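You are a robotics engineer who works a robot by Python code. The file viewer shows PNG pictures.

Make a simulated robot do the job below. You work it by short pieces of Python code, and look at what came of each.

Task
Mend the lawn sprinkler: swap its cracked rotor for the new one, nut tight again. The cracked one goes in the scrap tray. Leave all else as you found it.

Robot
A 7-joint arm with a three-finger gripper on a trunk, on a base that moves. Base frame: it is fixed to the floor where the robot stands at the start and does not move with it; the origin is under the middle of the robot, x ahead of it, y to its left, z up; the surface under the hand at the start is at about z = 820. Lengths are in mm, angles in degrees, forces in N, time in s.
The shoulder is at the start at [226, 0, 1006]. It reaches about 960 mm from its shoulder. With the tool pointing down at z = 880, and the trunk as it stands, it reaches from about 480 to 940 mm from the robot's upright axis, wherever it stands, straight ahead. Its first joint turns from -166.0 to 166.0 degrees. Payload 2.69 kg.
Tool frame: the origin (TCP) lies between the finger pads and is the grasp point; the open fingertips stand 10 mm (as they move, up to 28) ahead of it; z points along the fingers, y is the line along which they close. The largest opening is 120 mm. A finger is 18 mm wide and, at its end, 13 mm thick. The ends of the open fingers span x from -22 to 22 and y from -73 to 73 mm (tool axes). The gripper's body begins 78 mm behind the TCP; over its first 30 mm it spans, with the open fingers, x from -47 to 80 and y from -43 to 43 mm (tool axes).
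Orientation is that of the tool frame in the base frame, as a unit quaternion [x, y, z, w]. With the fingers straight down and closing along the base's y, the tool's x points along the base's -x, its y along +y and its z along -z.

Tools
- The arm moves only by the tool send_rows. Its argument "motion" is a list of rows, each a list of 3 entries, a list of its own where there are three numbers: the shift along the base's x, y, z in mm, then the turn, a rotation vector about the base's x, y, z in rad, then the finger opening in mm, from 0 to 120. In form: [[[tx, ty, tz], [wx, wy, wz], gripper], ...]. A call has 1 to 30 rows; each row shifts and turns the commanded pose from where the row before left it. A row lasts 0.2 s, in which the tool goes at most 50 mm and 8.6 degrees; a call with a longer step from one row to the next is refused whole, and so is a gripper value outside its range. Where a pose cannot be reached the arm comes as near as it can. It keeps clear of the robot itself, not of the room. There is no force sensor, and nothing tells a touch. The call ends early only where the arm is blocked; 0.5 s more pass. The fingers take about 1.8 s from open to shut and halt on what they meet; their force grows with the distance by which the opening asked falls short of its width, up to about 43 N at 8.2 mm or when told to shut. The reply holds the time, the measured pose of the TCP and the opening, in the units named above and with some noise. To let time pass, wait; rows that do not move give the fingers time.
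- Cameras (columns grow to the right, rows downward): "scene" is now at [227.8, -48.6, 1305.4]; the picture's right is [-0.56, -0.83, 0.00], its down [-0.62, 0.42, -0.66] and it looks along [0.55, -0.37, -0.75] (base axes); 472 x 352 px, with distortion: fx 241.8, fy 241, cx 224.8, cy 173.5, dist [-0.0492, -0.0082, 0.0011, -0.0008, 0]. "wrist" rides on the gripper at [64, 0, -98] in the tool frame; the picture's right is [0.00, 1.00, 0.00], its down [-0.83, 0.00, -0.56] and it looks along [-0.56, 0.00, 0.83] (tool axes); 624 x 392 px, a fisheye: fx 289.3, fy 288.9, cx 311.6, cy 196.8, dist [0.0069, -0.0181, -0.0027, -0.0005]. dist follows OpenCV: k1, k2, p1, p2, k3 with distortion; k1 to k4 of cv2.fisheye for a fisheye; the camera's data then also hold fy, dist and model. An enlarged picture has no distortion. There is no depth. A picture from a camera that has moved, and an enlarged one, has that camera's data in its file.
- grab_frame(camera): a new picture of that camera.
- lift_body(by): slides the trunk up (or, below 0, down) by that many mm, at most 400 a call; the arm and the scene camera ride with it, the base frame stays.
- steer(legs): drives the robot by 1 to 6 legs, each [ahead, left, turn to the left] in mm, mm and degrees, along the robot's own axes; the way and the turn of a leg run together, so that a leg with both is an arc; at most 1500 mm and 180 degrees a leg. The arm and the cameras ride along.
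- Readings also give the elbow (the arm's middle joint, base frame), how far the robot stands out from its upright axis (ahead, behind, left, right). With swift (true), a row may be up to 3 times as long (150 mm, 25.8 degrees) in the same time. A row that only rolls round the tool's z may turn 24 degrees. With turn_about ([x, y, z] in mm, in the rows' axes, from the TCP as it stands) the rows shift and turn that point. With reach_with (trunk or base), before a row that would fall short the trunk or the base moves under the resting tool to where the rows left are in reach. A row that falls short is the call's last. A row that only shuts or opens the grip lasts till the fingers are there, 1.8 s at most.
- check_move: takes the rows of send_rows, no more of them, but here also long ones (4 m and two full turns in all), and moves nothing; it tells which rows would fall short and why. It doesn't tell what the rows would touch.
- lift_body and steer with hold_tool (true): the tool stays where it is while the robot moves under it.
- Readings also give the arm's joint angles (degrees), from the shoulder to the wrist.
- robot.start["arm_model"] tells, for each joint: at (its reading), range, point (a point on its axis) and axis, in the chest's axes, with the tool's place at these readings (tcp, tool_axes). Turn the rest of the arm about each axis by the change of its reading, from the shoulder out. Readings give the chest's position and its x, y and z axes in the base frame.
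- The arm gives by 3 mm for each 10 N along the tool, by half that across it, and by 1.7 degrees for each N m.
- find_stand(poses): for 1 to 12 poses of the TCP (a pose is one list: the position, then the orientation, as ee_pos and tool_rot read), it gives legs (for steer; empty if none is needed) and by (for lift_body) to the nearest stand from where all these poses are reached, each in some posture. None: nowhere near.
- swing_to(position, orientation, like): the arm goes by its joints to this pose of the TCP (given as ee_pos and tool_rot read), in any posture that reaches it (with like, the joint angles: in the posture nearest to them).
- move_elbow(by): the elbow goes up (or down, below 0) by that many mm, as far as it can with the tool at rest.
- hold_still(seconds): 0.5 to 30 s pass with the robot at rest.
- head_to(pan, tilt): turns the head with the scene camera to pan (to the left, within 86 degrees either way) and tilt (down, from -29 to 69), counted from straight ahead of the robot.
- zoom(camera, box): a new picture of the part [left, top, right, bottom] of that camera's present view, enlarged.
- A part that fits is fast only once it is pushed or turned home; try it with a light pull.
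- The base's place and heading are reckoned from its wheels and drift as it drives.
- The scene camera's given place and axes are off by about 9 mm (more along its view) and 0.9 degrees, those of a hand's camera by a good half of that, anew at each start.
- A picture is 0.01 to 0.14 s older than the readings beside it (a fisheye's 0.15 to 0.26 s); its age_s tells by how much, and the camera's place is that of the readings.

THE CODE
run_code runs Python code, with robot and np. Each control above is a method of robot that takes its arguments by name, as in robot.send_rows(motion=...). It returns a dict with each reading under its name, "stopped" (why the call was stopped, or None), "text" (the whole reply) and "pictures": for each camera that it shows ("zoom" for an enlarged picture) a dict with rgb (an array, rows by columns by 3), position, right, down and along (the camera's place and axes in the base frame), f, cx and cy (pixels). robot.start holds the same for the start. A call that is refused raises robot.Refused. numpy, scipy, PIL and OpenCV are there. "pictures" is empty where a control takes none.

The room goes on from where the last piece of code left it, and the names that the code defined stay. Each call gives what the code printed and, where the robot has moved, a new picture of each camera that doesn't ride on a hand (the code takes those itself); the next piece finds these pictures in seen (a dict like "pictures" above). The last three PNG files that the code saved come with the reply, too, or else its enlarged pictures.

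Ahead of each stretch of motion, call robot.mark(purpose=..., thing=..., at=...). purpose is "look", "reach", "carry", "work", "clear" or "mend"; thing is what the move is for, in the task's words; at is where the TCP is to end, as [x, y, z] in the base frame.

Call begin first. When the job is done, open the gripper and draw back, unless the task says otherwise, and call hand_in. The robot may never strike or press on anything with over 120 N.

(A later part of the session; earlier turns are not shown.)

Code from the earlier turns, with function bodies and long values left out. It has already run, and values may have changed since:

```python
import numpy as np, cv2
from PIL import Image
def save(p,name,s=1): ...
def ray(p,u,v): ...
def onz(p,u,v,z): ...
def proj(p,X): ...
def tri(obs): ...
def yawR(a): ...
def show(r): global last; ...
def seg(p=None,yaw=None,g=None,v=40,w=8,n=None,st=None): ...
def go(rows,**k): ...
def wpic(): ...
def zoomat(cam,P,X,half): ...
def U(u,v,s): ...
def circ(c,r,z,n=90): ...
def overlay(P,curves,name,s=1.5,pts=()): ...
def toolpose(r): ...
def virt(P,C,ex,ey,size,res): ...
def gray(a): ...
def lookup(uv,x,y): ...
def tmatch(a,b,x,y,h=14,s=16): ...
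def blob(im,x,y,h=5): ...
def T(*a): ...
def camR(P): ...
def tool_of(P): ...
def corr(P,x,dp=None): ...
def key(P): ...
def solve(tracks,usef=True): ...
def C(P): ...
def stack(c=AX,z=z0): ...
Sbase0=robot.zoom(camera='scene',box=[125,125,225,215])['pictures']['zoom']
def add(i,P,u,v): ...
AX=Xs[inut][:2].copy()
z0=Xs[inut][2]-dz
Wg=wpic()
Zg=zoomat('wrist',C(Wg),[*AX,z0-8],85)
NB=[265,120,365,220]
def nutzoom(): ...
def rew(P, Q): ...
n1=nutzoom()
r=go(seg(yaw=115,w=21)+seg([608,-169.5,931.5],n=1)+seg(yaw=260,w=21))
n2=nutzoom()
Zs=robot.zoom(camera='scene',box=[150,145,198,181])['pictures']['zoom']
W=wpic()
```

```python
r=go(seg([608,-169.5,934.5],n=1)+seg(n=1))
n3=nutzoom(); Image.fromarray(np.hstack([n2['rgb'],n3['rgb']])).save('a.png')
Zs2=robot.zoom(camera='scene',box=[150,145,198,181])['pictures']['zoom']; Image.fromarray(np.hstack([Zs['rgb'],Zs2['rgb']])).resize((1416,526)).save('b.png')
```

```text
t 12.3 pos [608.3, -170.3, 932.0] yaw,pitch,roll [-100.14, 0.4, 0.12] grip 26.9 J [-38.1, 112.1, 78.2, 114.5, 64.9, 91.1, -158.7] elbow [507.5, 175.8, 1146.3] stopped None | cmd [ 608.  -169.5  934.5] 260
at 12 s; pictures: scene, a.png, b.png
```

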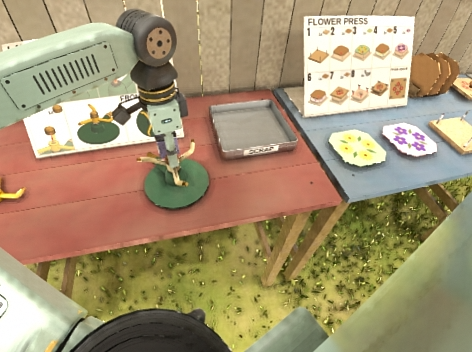

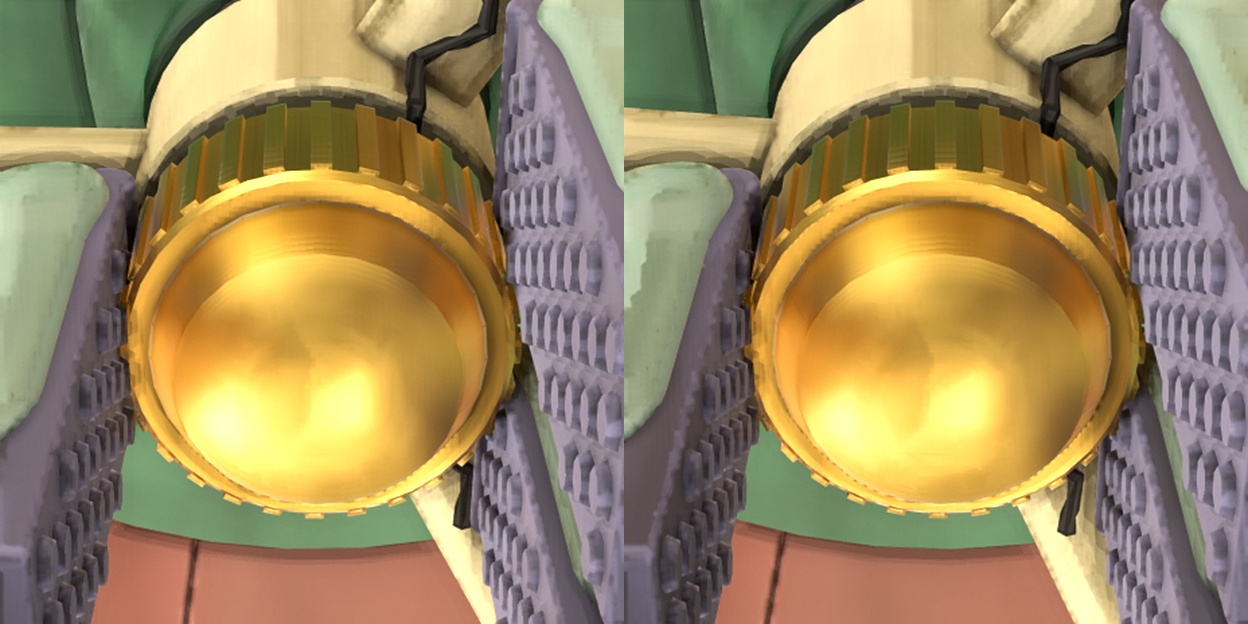

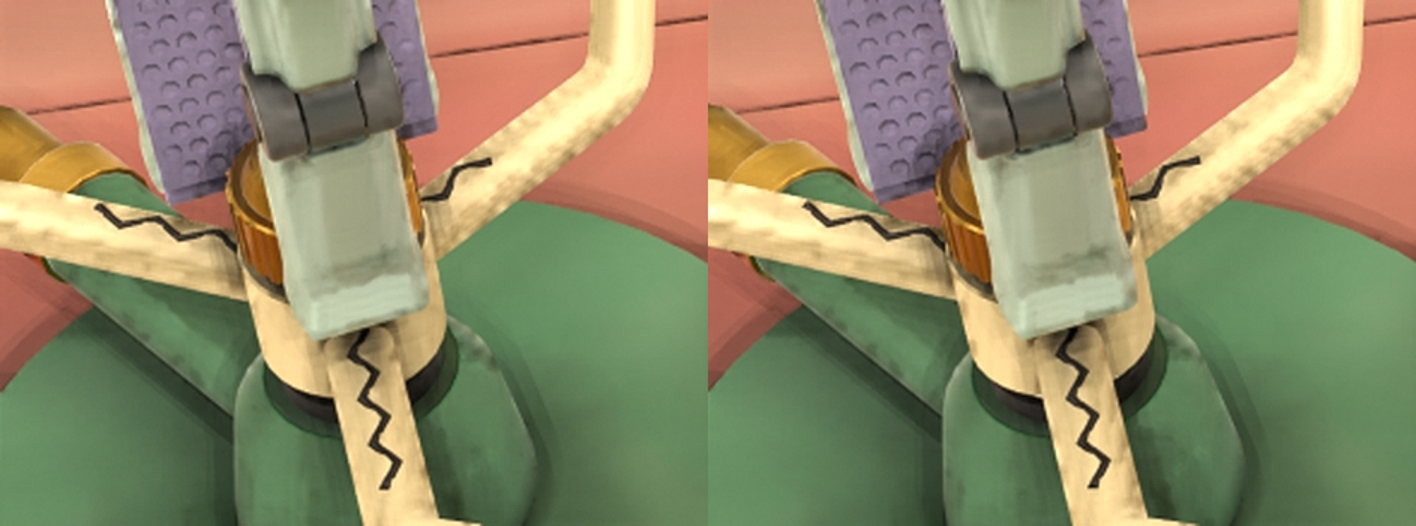

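```python
robot.mark(purpose='work',thing='nut',at=[608,-169.5,932])
rows=seg([608,-169.5,932],n=1)+seg(g=40,n=1)+seg(yaw=-68,w=23.5)+seg(g=0,n=1)
r=go(rows)
r=go(seg(yaw=96,w=23.5)+seg([608,-169.5,934.5],n=1)+seg(yaw=260,w=23.5)+seg(n=1))
n4=nutzoom(); Image.fromarray(np.hstack([n3['rgb'],n4['rgb']])).save('a.png')
Zs3=robot.zoom(camera='scene',box=[150,145,198,181])['pictures']['zoom']; Image.fromarray(np.hstack([Zs2['rgb'],Zs3['rgb']])).resize((1416,526)).save('b.png')
```

```text
t 17.7 pos [607.1, -170.6, 933.5] yaw,pitch,roll [-67.98, 0.06, -0.1] grip 26.9 J [-34.9, 100.5, 71.2, 114.5, 72.2, 102.1, 164.8] elbow [535.0, 173.6, 1082.3] stopped None | cmd [ 608.  -169.5  932. ] -68
t 21.2 pos [607.9, -169.7, 935.6] yaw,pitch,roll [-99.98, 0.15, 0.18] grip 26.9 J [-38.2, 112.9, 78.5, 114.4, 64.4, 90.5, -158.6] elbow [505.6, 176.2, 1152.0] stopped None | cmd [ 608.  -169.5  934.5] 260
at 21 s; pictures: scene, a.png, b.png
```

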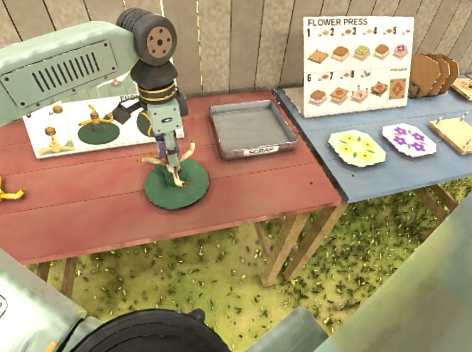

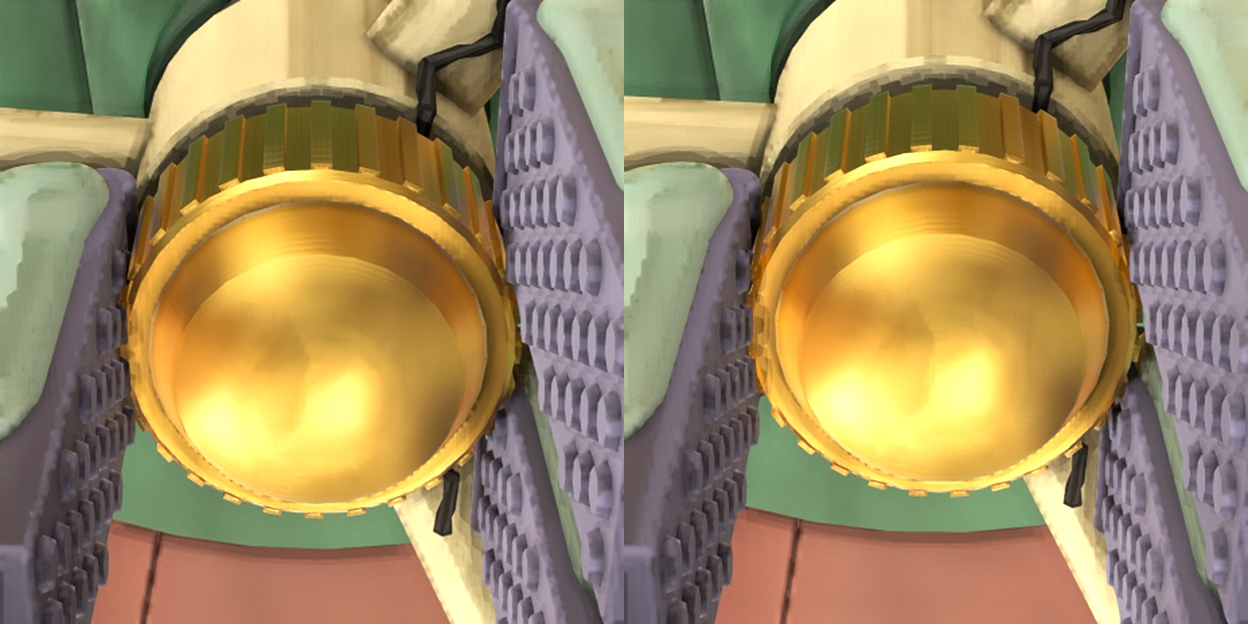

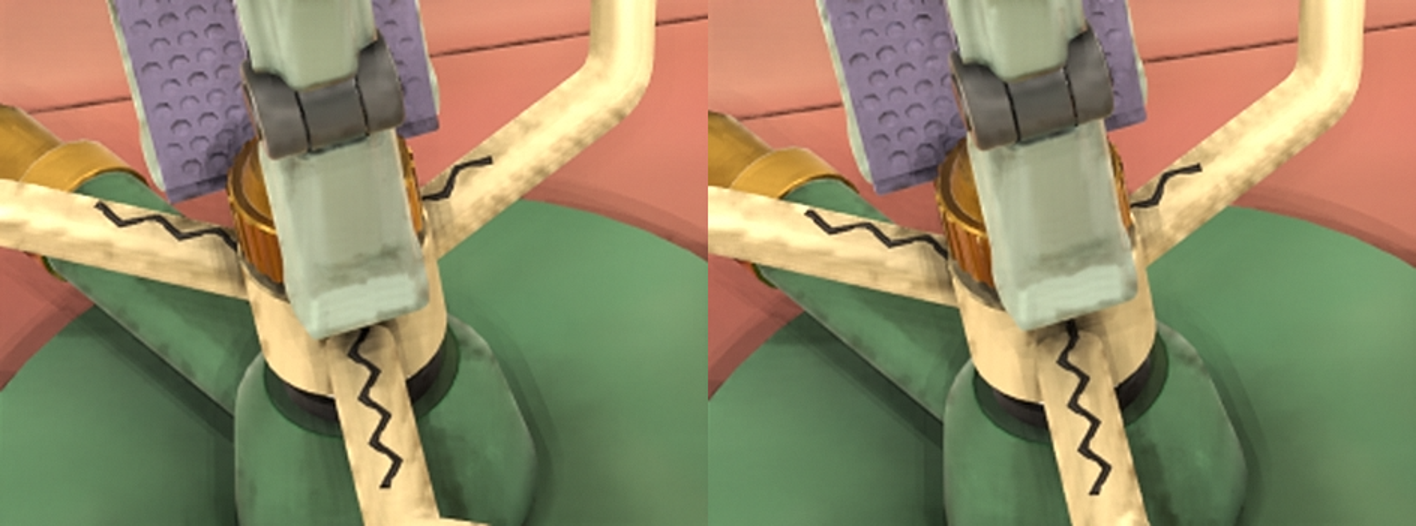

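```python
r=go(seg([608,-169.5,938],n=1)+seg(n=1))
n5=nutzoom(); Image.fromarray(np.hstack([n4['rgb'],n5['rgb']])).save('a.png')
Zs4=robot.zoom(camera='scene',box=[150,145,198,181])['pictures']['zoom']; Image.fromarray(np.hstack([Zs3['rgb'],Zs4['rgb']])).resize((1416,526)).save('b.png')
```

```text
t 21.6 pos [607.9, -169.7, 935.6] yaw,pitch,roll [-100.07, 0.15, 0.18] grip 26.9 J [-38.3, 113.0, 78.4, 114.4, 64.3, 90.5, -158.5] elbow [503.7, 176.9, 1153.5] stopped None | cmd [ 608.  -169.5  938. ] 260
at 22 s; pictures: scene, a.png, b.png
```

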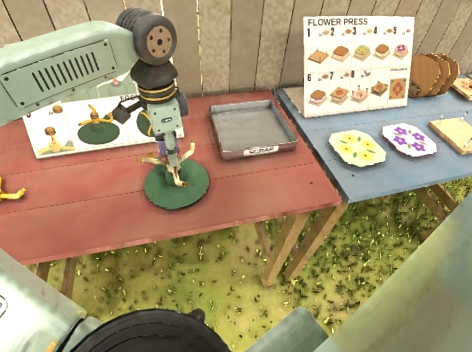

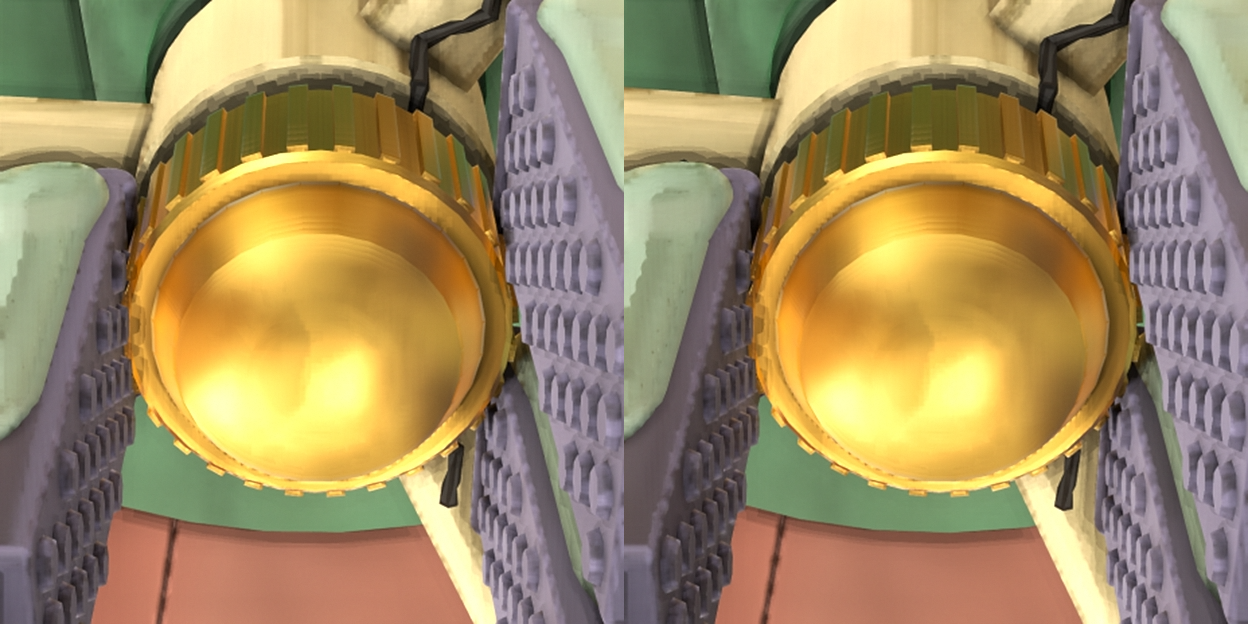

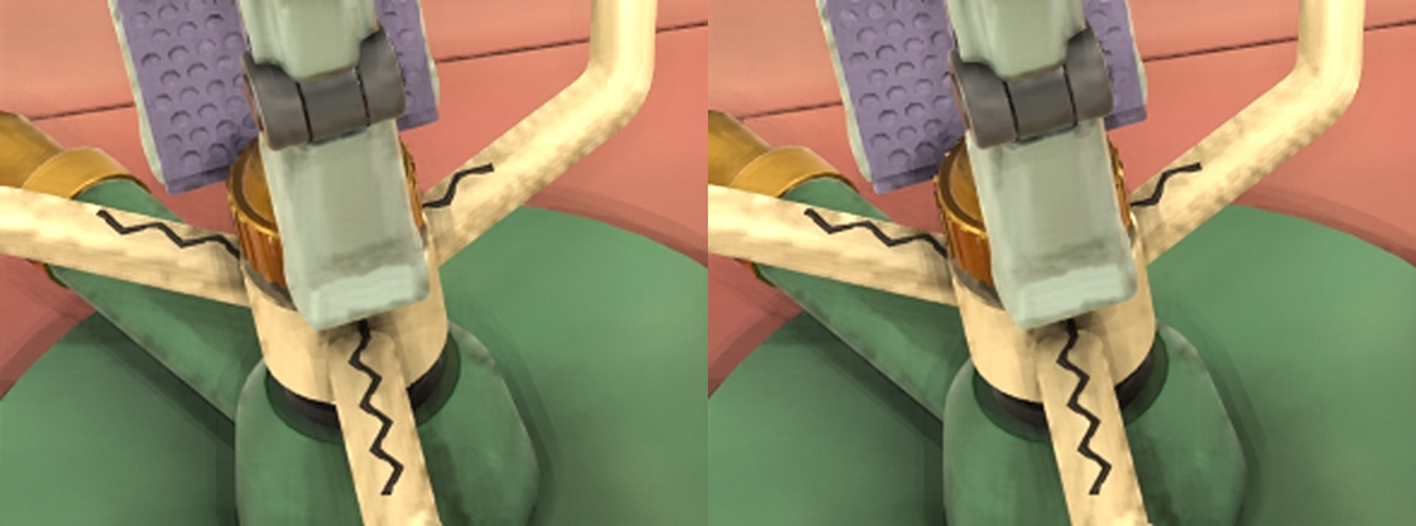

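```python
robot.mark(purpose='work',thing='nut',at=[608,-169.5,933])
r=go(seg([608,-169.5,932.5],g=40,n=1)+seg(n=1)+seg(yaw=-68,w=23.5)+seg(g=0,n=1))
n6=nutzoom()
r=go(seg(yaw=-21,w=23.5)+seg([608,-169.5,937.5],n=1)+seg(yaw=260,w=23.5)+seg(n=1))
n7=nutzoom(); Image.fromarray(np.hstack([n6['rgb'],n7['rgb']])).save('a.png')
Zs5=robot.zoom(camera='scene',box=[150,145,198,181])['pictures']['zoom']; Image.fromarray(np.hstack([Zs4['rgb'],Zs5['rgb']])).resize((1416,526)).save('b.png')
```

```text
t 26.1 pos [608.5, -170.7, 934.5] yaw,pitch,roll [-68.14, -0.09, -0.06] grip 26.9 J [-35.0, 100.7, 71.8, 114.8, 72.4, 101.6, 164.8] elbow [533.0, 174.0, 1083.3] stopped None | cmd [ 608.  -169.5  932.5] -68
t 29.5 pos [607.6, -170.8, 933.9] yaw,pitch,roll [-99.98, -0.15, -0.18] grip 26.9 J [-38.1, 111.4, 77.5, 114.7, 65.5, 91.7, -159.3] elbow [511.0, 178.5, 1143.5] stopped None | cmd [ 608.  -169.5  937.5] 260
at 30 s; pictures: scene, a.png, b.png
```

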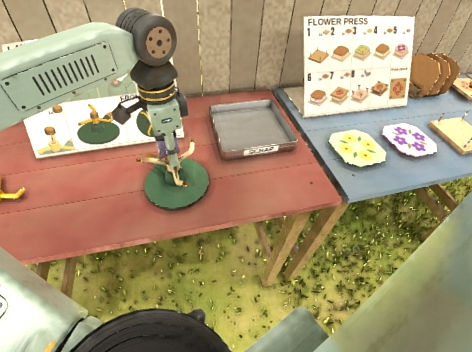

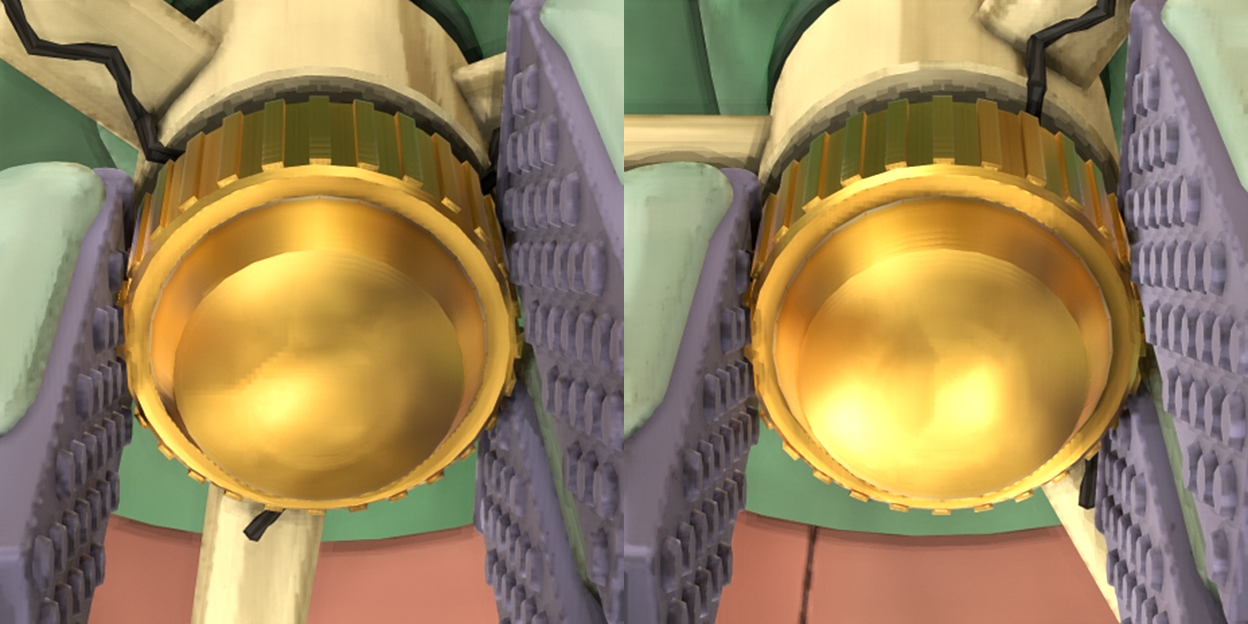

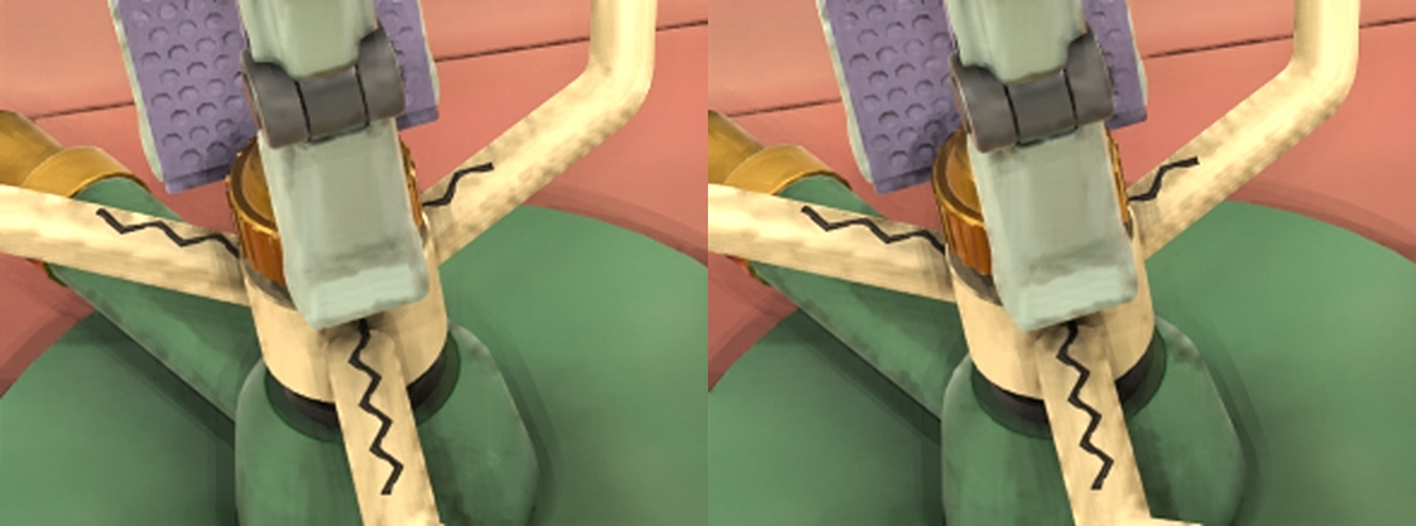

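```python
robot.mark(purpose='work',thing='nut',at=[608,-169.5,934])
r=go(seg([608,-169.5,933.8],g=40,n=1)+seg(n=1)+seg(yaw=-68,w=23.5)+seg(g=0,n=1))
n8=nutzoom()
r=go(seg(yaw=-21,w=23.5)+seg([608,-169.5,939],n=1)+seg(yaw=260,w=23.5)+seg(n=1))
n9=nutzoom(); Image.fromarray(np.hstack([n8['rgb'],n9['rgb']])).save('a.png')
Zs6=robot.zoom(camera='scene',box=[150,145,198,181])['pictures']['zoom']; Image.fromarray(np.hstack([Zs5['rgb'],Zs6['rgb']])).resize((1416,526)).save('b.png')
```

```text
t 34.0 pos [607.6, -170.6, 933.8] yaw,pitch,roll [-68.24, -0.19, -0.13] grip 27.1 J [-34.8, 100.0, 70.8, 114.6, 72.6, 102.6, 164.7] elbow [534.6, 175.4, 1078.0] stopped None | cmd [ 608.  -169.5  933.8] -68
t 37.6 pos [608.0, -169.8, 936.2] yaw,pitch,roll [-99.98, -0.09, 0.07] grip 27.1 J [-38.4, 113.1, 78.4, 114.7, 64.4, 90.2, -158.7] elbow [504.8, 178.0, 1155.4] stopped None | cmd [ 608.  -169.5  939. ] 260
at 38 s; pictures: scene, a.png, b.png
```

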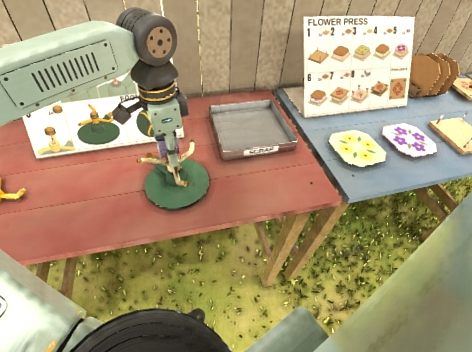

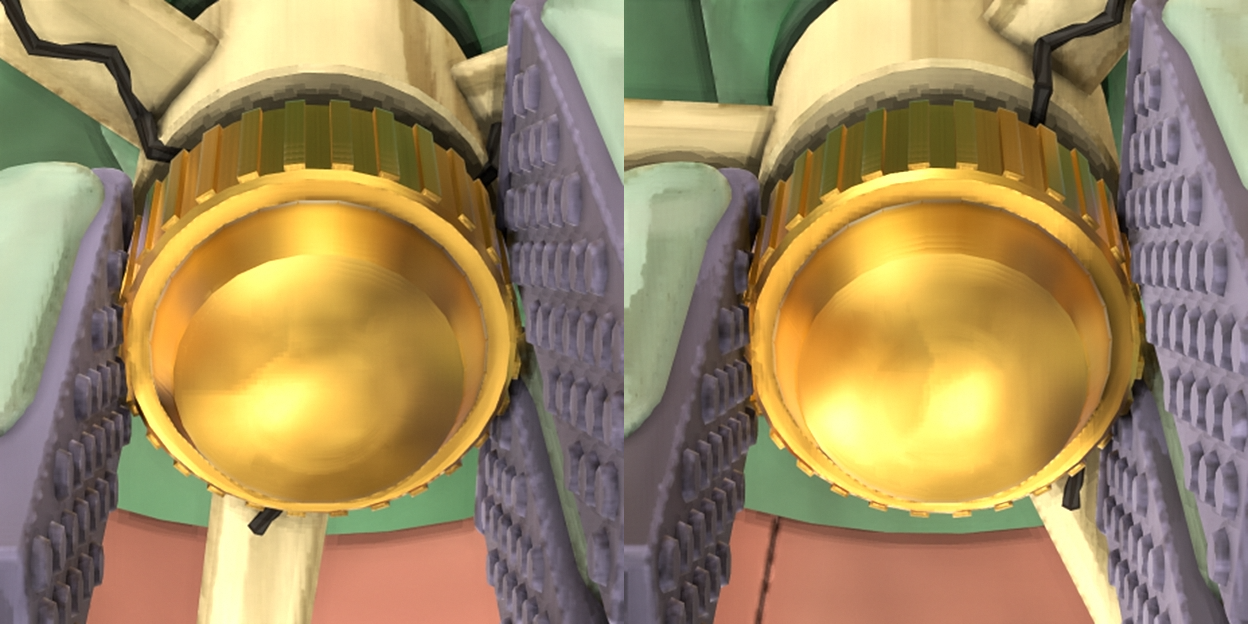

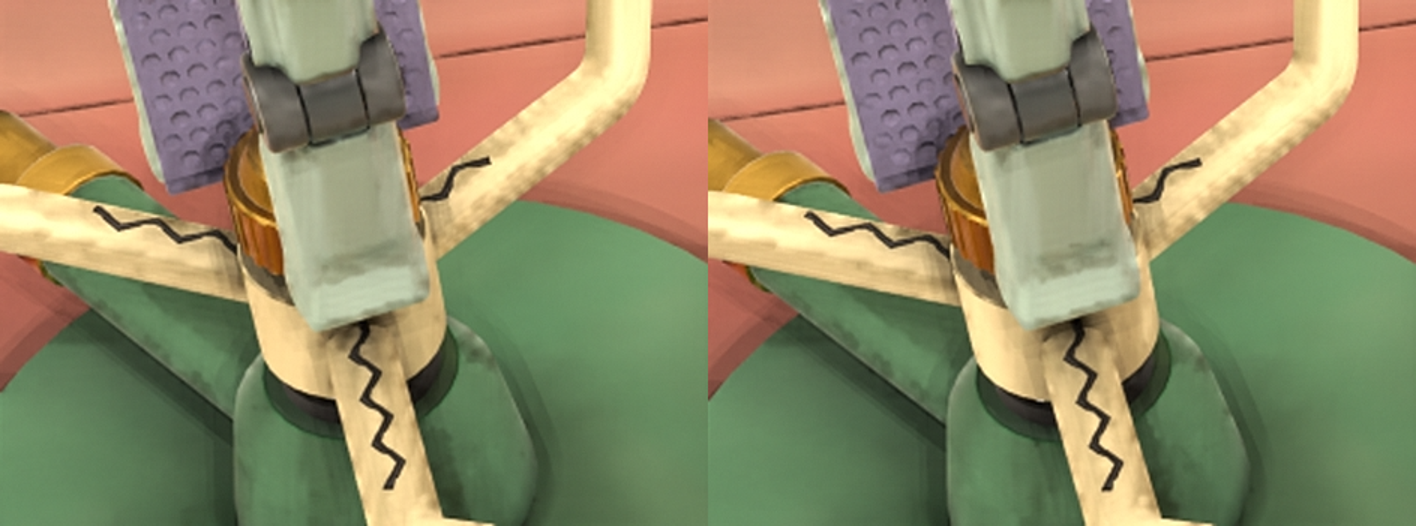

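```python
def ustroke(zg,zp):
    robot.mark(purpose='work',thing='nut',at=[608,-169.5,zg])
    r=go(seg([608,-169.5,zg],g=40,n=1)+seg(n=1)+seg(yaw=-68,w=23.5)+seg(g=0,n=1))
    a=nutzoom()
    r=go(seg(yaw=-21,w=23.5)+seg([608,-169.5,zp],n=1)+seg(yaw=260,w=23.5)+seg(n=1))
    b=nutzoom(); Image.fromarray(np.hstack([a['rgb'],b['rgb']])).save('a.png')
    Zn=robot.zoom(camera='scene',box=[150,145,198,181])['pictures']['zoom']; Image.fromarray(np.hstack([Zs6['rgb'],Zn['rgb']])).resize((1416,526)).save('b.png')
    return a,b,Zn
n10,n11,Zs7=ustroke(935,940.5)
```

```text
t 42.1 pos [605.8, -169.4, 935.9] yaw,pitch,roll [-67.83, 0.0, -0.0] grip 27.1 J [-35.0, 100.9, 71.4, 114.6, 72.0, 101.9, 164.6] elbow [533.2, 171.6, 1086.3] stopped None | cmd [ 608.  -169.5  935. ] -68
t 45.6 pos [606.0, -168.3, 940.7] yaw,pitch,roll [-99.98, 0.0, -0.0] grip 27.1 J [-38.1, 111.6, 76.8, 114.2, 64.9, 92.4, -159.2] elbow [510.3, 182.9, 1143.9] stopped None | cmd [ 608.  -169.5  940.5] 260
at 46 s; pictures: scene, a.png, b.png
```

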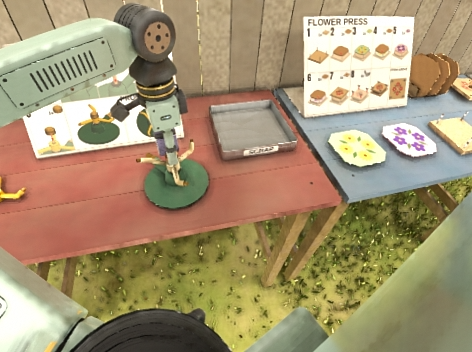

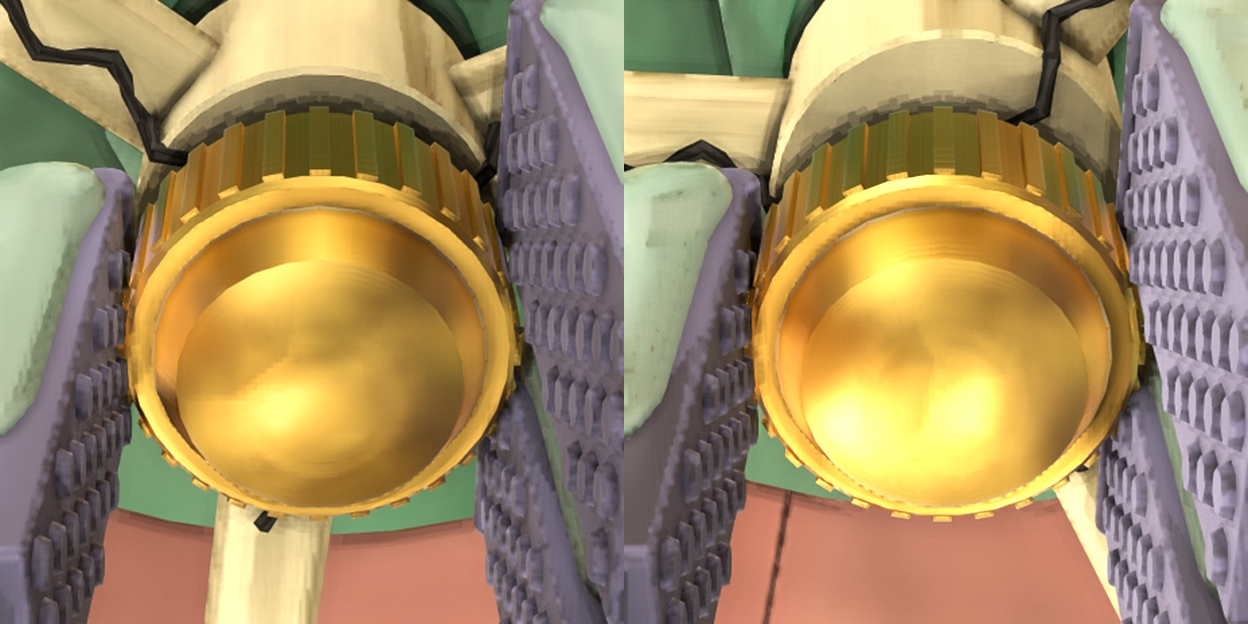

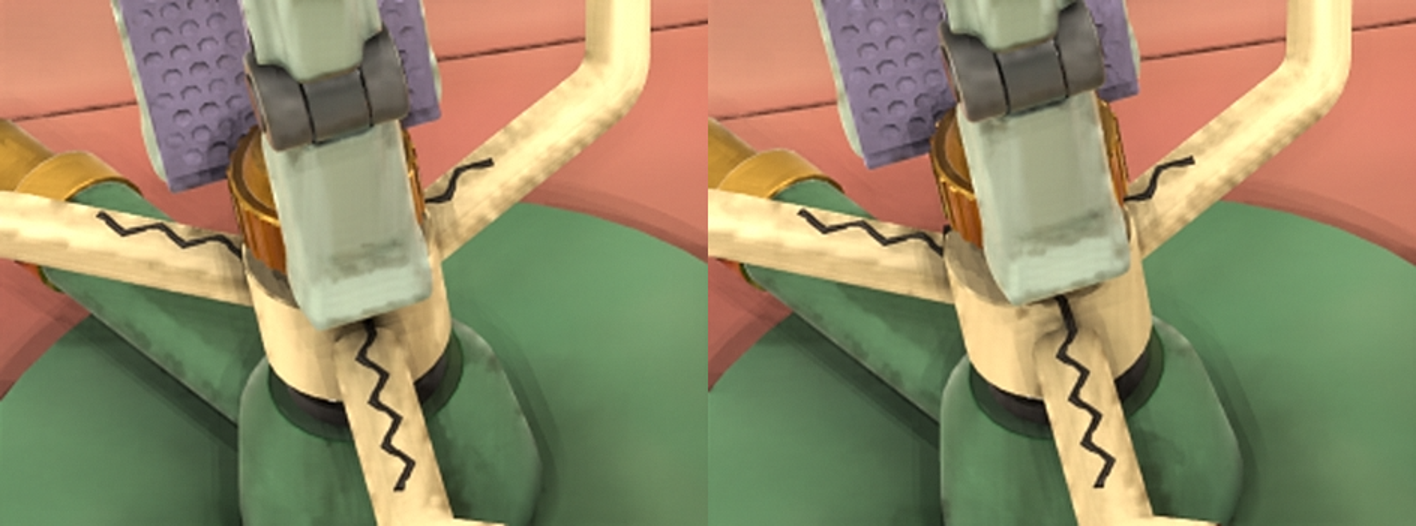

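```python
NP=np.array([612,-10.])
robot.mark(purpose='carry',thing='nut',at=[612,-10,846.5])
r=go(seg([608,-169.5,958],n=1)+seg([608,-160,972],n=1)+seg([609,-125,975],n=1)+seg([610,-85,968],n=1)+seg([611,-45,945],n=1)+seg([612,-18,910],n=1)+seg([612,-10,875],n=1)+seg([612,-10,860],n=1)+seg(n=1))
W4=wpic(); save(W4,'a.png',1.5); R4=r
Zsp=robot.zoom(camera='scene',box=[150,145,198,181])['pictures']['zoom']; save(Zsp,'b.png',2)
Z10=zoomat('wrist',C(W4),[*AX,895],45); save(Z10,'c.png',1.5)
```

```text
t 47.6 pos [611.8, -9.5, 860.0] yaw,pitch,roll [-100.14, -0.16, -0.01] grip 27.1 J [-62.3, 100.5, 80.5, 124.7, 76.0, 91.7, -143.4] elbow [420.8, 292.6, 1078.9] stopped None | cmd [612. -10. 860.] 260
at 48 s; pictures: scene, a.png, b.png, c.png
```

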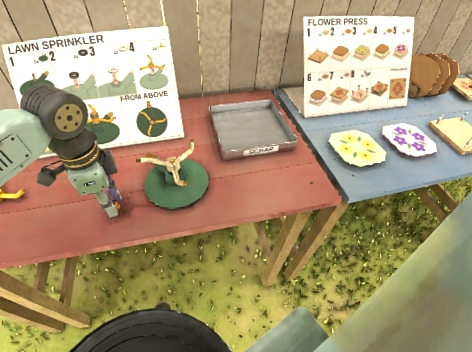

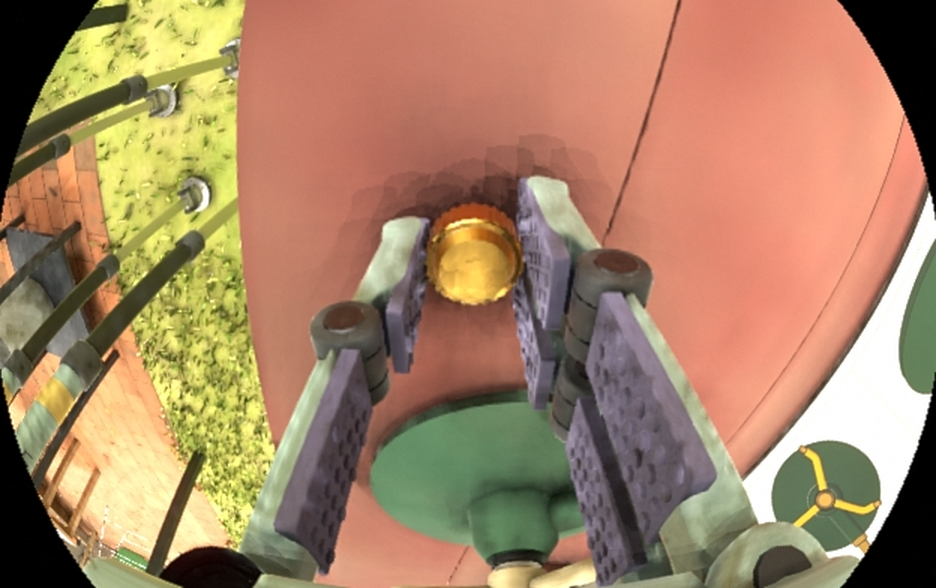

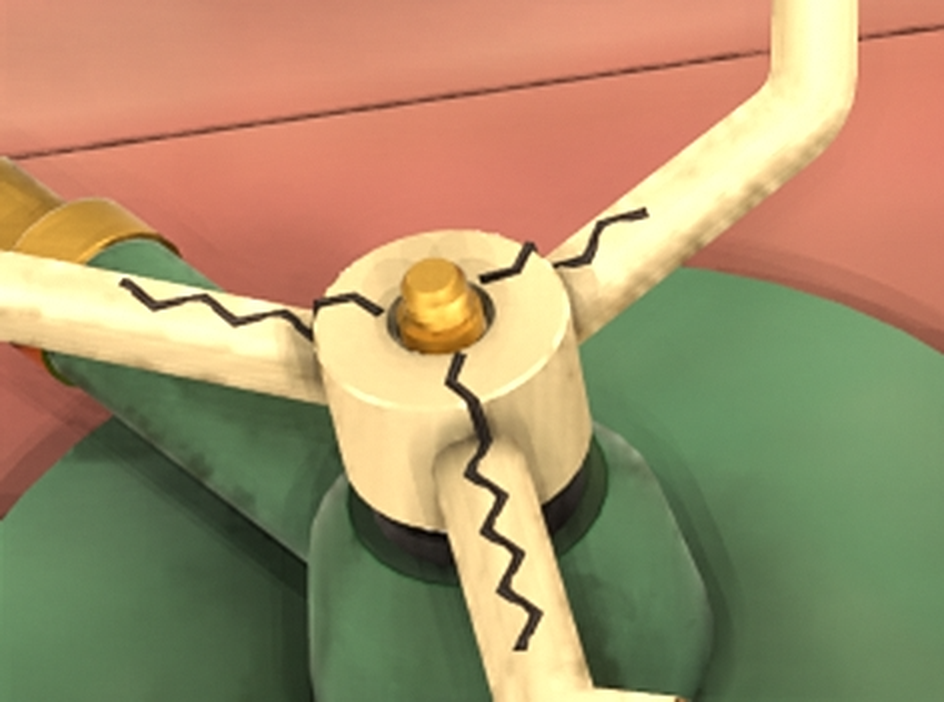

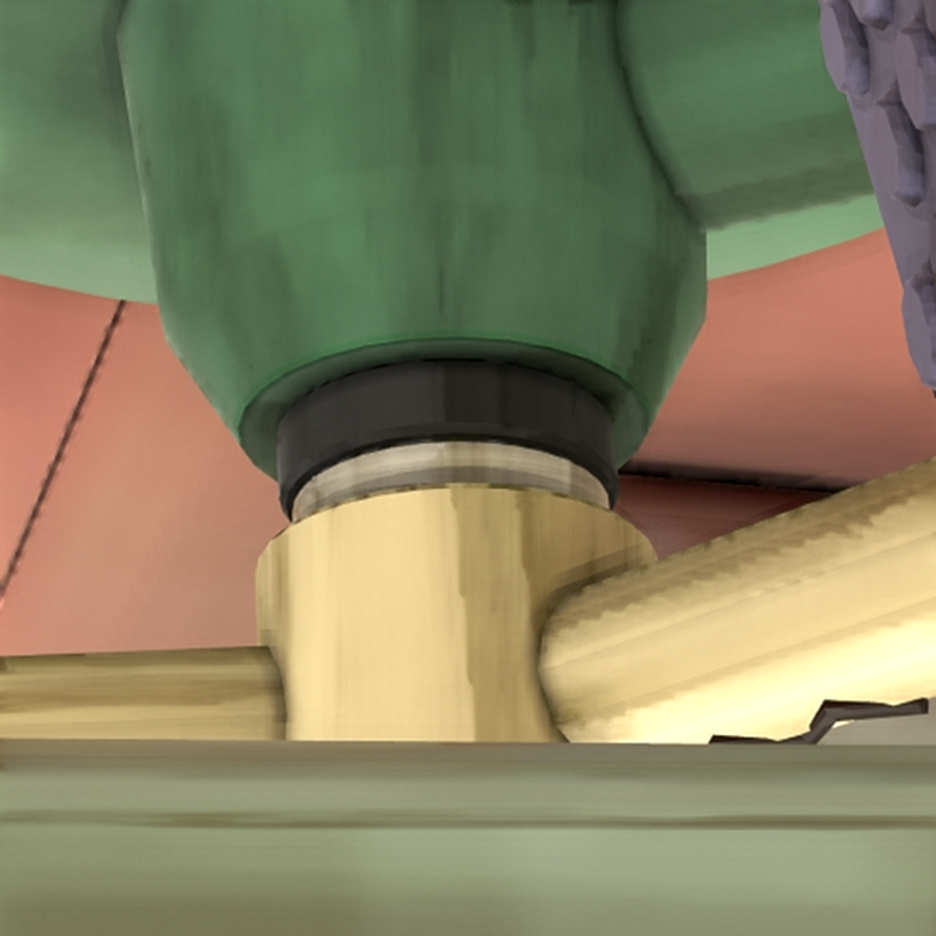

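```python
S=seen['scene']
r=go(seg([*NP,850],n=1)+seg([*NP,845.5],n=1)+seg(n=1))
a=nutzoom()
u,v=proj(S,[*NP,830])[0]; NPbox=[int(u-24),int(v-22),int(u+24),int(v+14)]
Zn=robot.zoom(camera='scene',box=NPbox)['pictures']['zoom']; save(Zn,'b.png',2)
Image.fromarray(np.hstack([n11['rgb'],a['rgb']])).save('a.png')
```

```text
t 48.3 pos [612.6, -9.7, 848.5] yaw,pitch,roll [-100.14, -0.16, -0.01] grip 27.1 J [-62.1, 99.1, 81.6, 125.2, 77.9, 91.4, -143.7] elbow [423.1, 297.7, 1067.2] stopped None | cmd [612.  -10.  845.5] 260
at 48 s; pictures: scene, b.png, a.png
```

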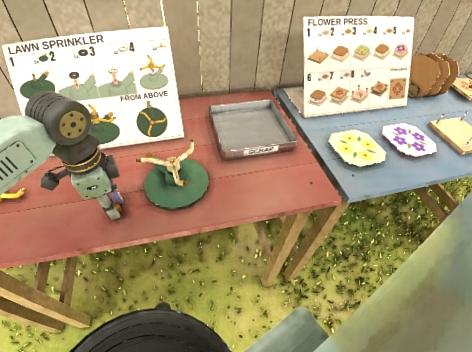

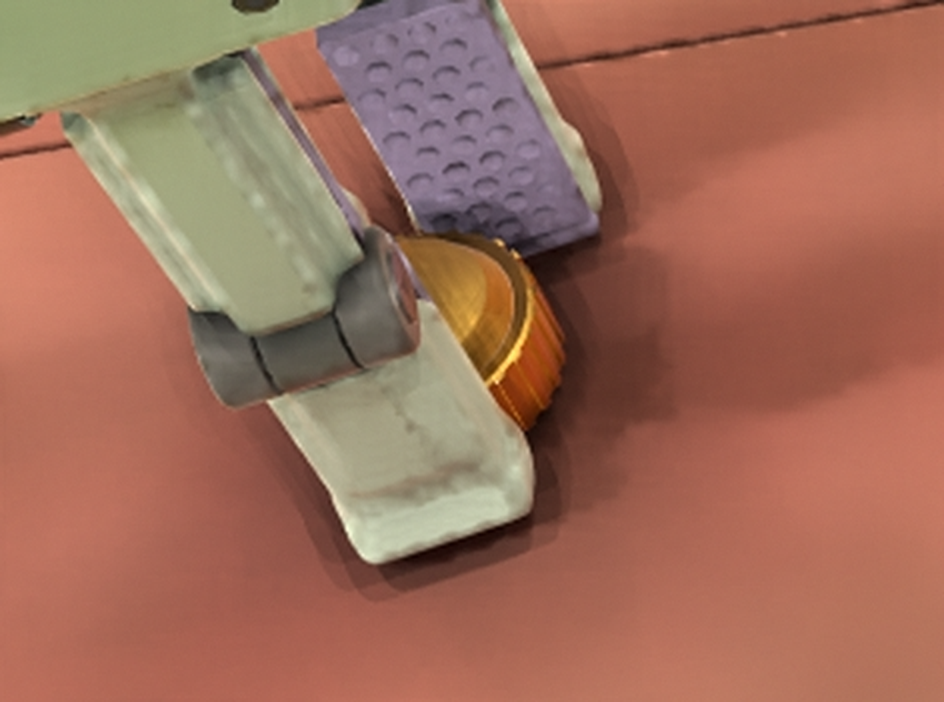

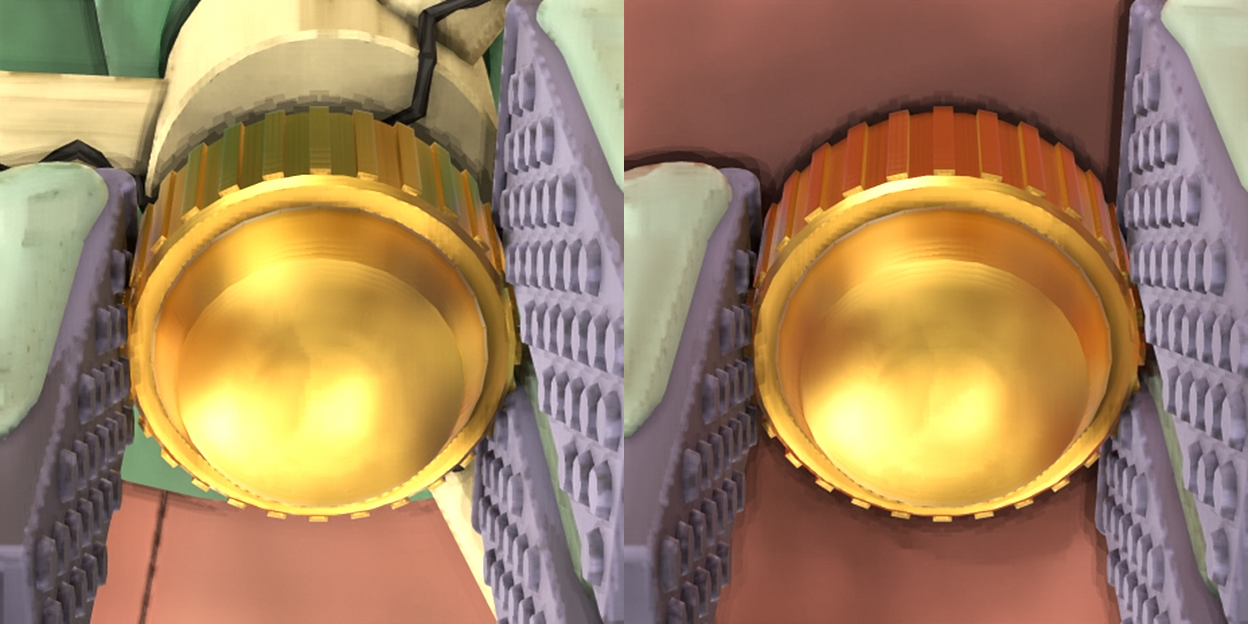

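```python
robot.mark(purpose='clear',thing='nut',at=[612,-10,880])
r=go(seg([*NP,848],g=44,n=1)+seg(n=1)+seg([*NP,872],n=1)+seg([612,-14,915],252,n=1))
robot.mark(purpose='reach',thing='cracked rotor',at=[608,-169.5,922])
r=go(seg([611,-35,955],244,n=1)+seg([610,-75,975],236,n=1)+seg([609,-115,978],228,n=1)+seg([608,-148,974],220,n=1)+seg([608,-165,966],211.5,n=1)+seg([608,-169.5,958],203,n=1)+seg([608,-169.5,950],194.5,n=1)+seg(n=1))
W5=wpic(); save(W5,'a.png',1.5); R5=r
AX=np.array([608.2,-169.2])
def rotor_lines(c,zt,a0): return [np.array([[*c,zt],[c[0]+50*np.cos(np.radians(a0+120*k)),c[1]+50*np.sin(np.radians(a0+120*k)),zt]]) for k in range(3)]
Z11=zoomat('wrist',C(W5),[*AX,900],70); overlay(C(Z11),[circ(AX,15,903),circ(AX,6,903),circ(AX,3.5,911)]+rotor_lines(AX,898,284.4),'b.png')
Zn=robot.zoom(camera='scene',box=NPbox)['pictures']['zoom']; save(Zn,'c.png',1.5)
```

```text
t 49.6 pos [611.3, -12.6, 915.7] yaw,pitch,roll [-107.98, -0.07, -0.09] grip 44.3 J [-61.7, 103.2, 73.2, 121.8, 69.9, 96.6, -135.3] elbow [418.7, 290.3, 1099.4] stopped None | cmd [612. -14. 915.] 252
t 51.7 pos [605.9, -169.9, 951.2] yaw,pitch,roll [-165.64, 0.03, 0.23] grip 44.3 J [-35.8, 105.9, 72.2, 113.3, 68.1, 99.5, -96.2] elbow [523.8, 172.9, 1114.5] stopped None | cmd [ 608.  -169.5  950. ] 194.5
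at 52 s; pictures: scene, a.png, b.png, c.png
```

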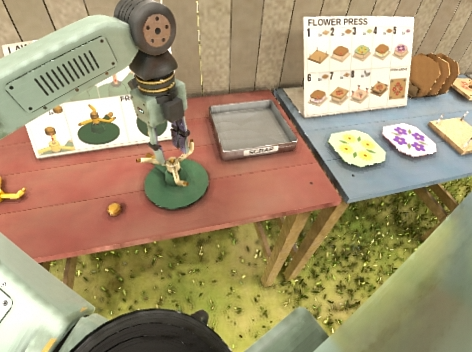

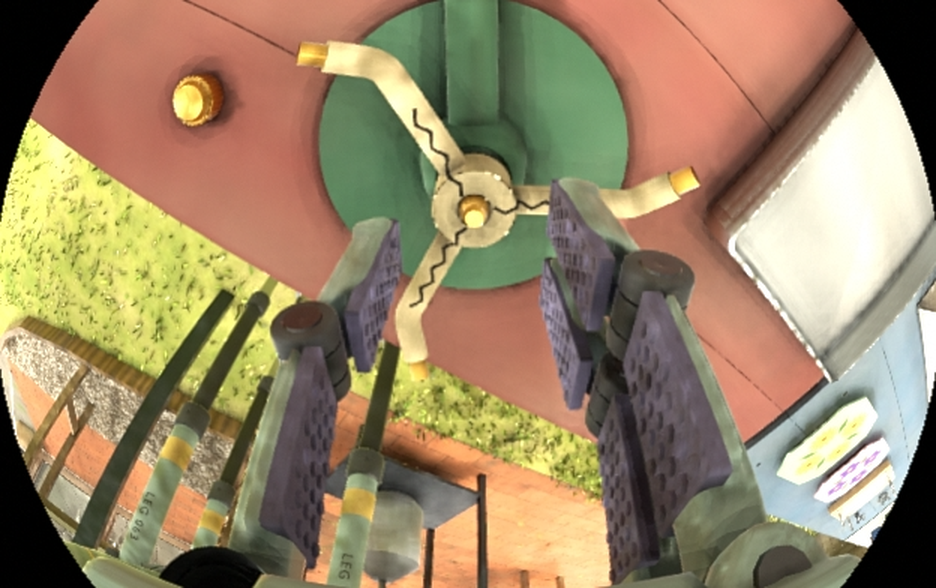

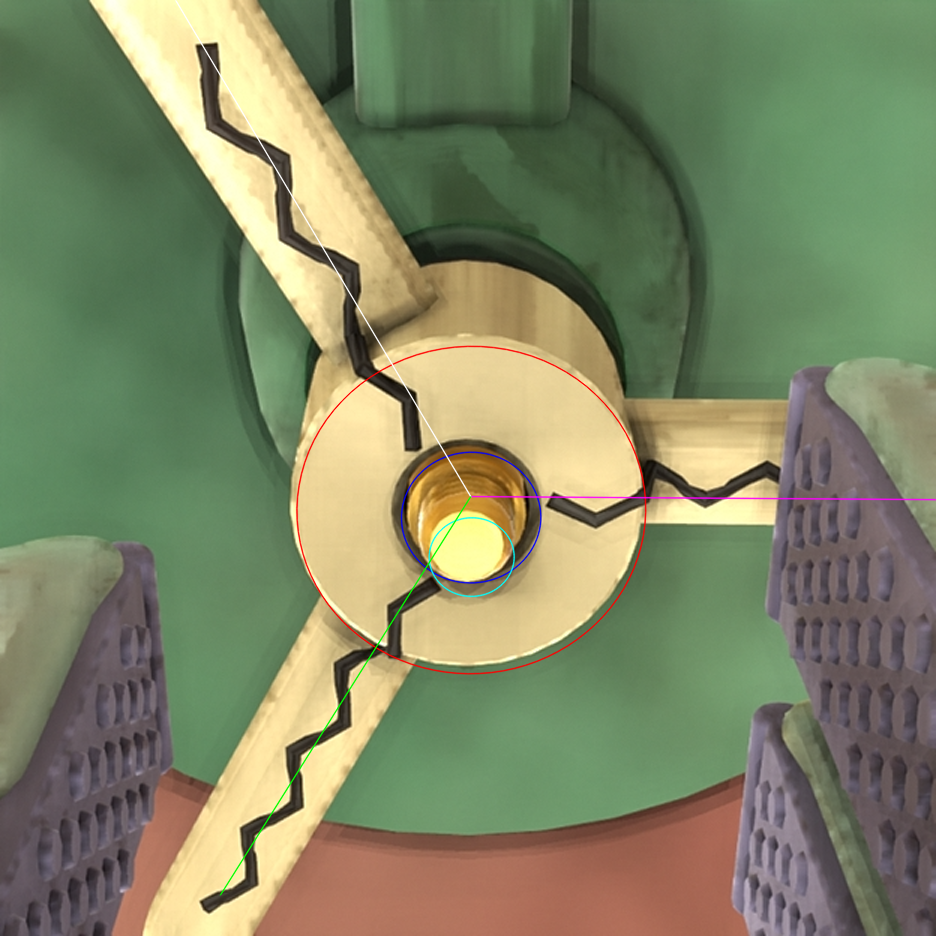

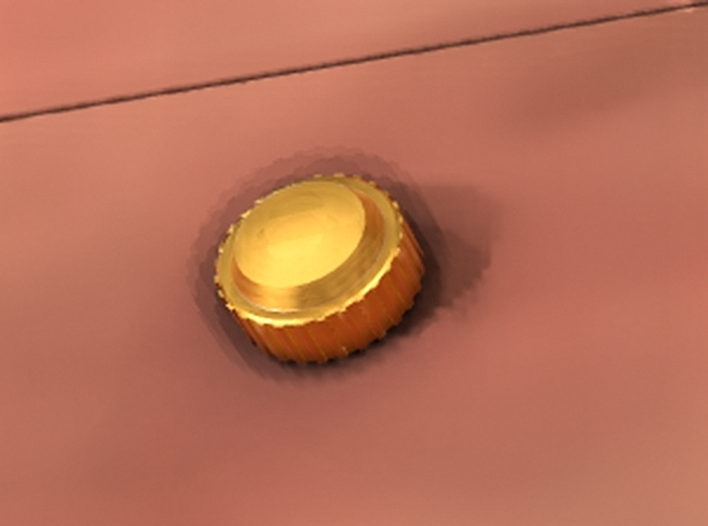

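```python
pt,Rt=tool_of(Z11)
H=onz(C(Z11),*U(467,500,1.5),903); print('hub',H,'tool',pt,'in tool',Rt.T@(H-pt))
r=go(seg([608.3,-169.4,932],n=1)+seg([608.3,-169.4,922.3],g=40,n=1)+seg(n=2))
def handzoom(): return robot.zoom(camera='wrist',box=[230,75,400,245])['pictures']['zoom']
Z12=handzoom(); save(Z12,'a.png',1.5)
Zs=robot.zoom(camera='scene',box=[150,145,198,181])['pictures']['zoom']; save(Zs,'b.png',2)
S=robot.grab_frame(camera='scene')['pictures']['scene']
Zt=robot.zoom(camera='scene',box=[200,90,310,170])['pictures']['zoom']; save(Zt,'c.png',2)
```

```text
hub [ 609.8 -168.5  903. ] tool [ 607.1 -168.9  951.6] in tool [ 2.6  0.6 48.6]
t 52.6 pos [608.9, -169.0, 923.7] yaw,pitch,roll [-165.52, 0.03, 0.23] grip 40.0 J [-36.2, 104.2, 74.9, 115.0, 70.6, 97.4, -96.5] elbow [527.2, 174.3, 1102.6] stopped None | cmd [ 608.3 -169.4  922.3] 194.5
at 53 s; pictures: scene, a.png, b.png, c.png
```

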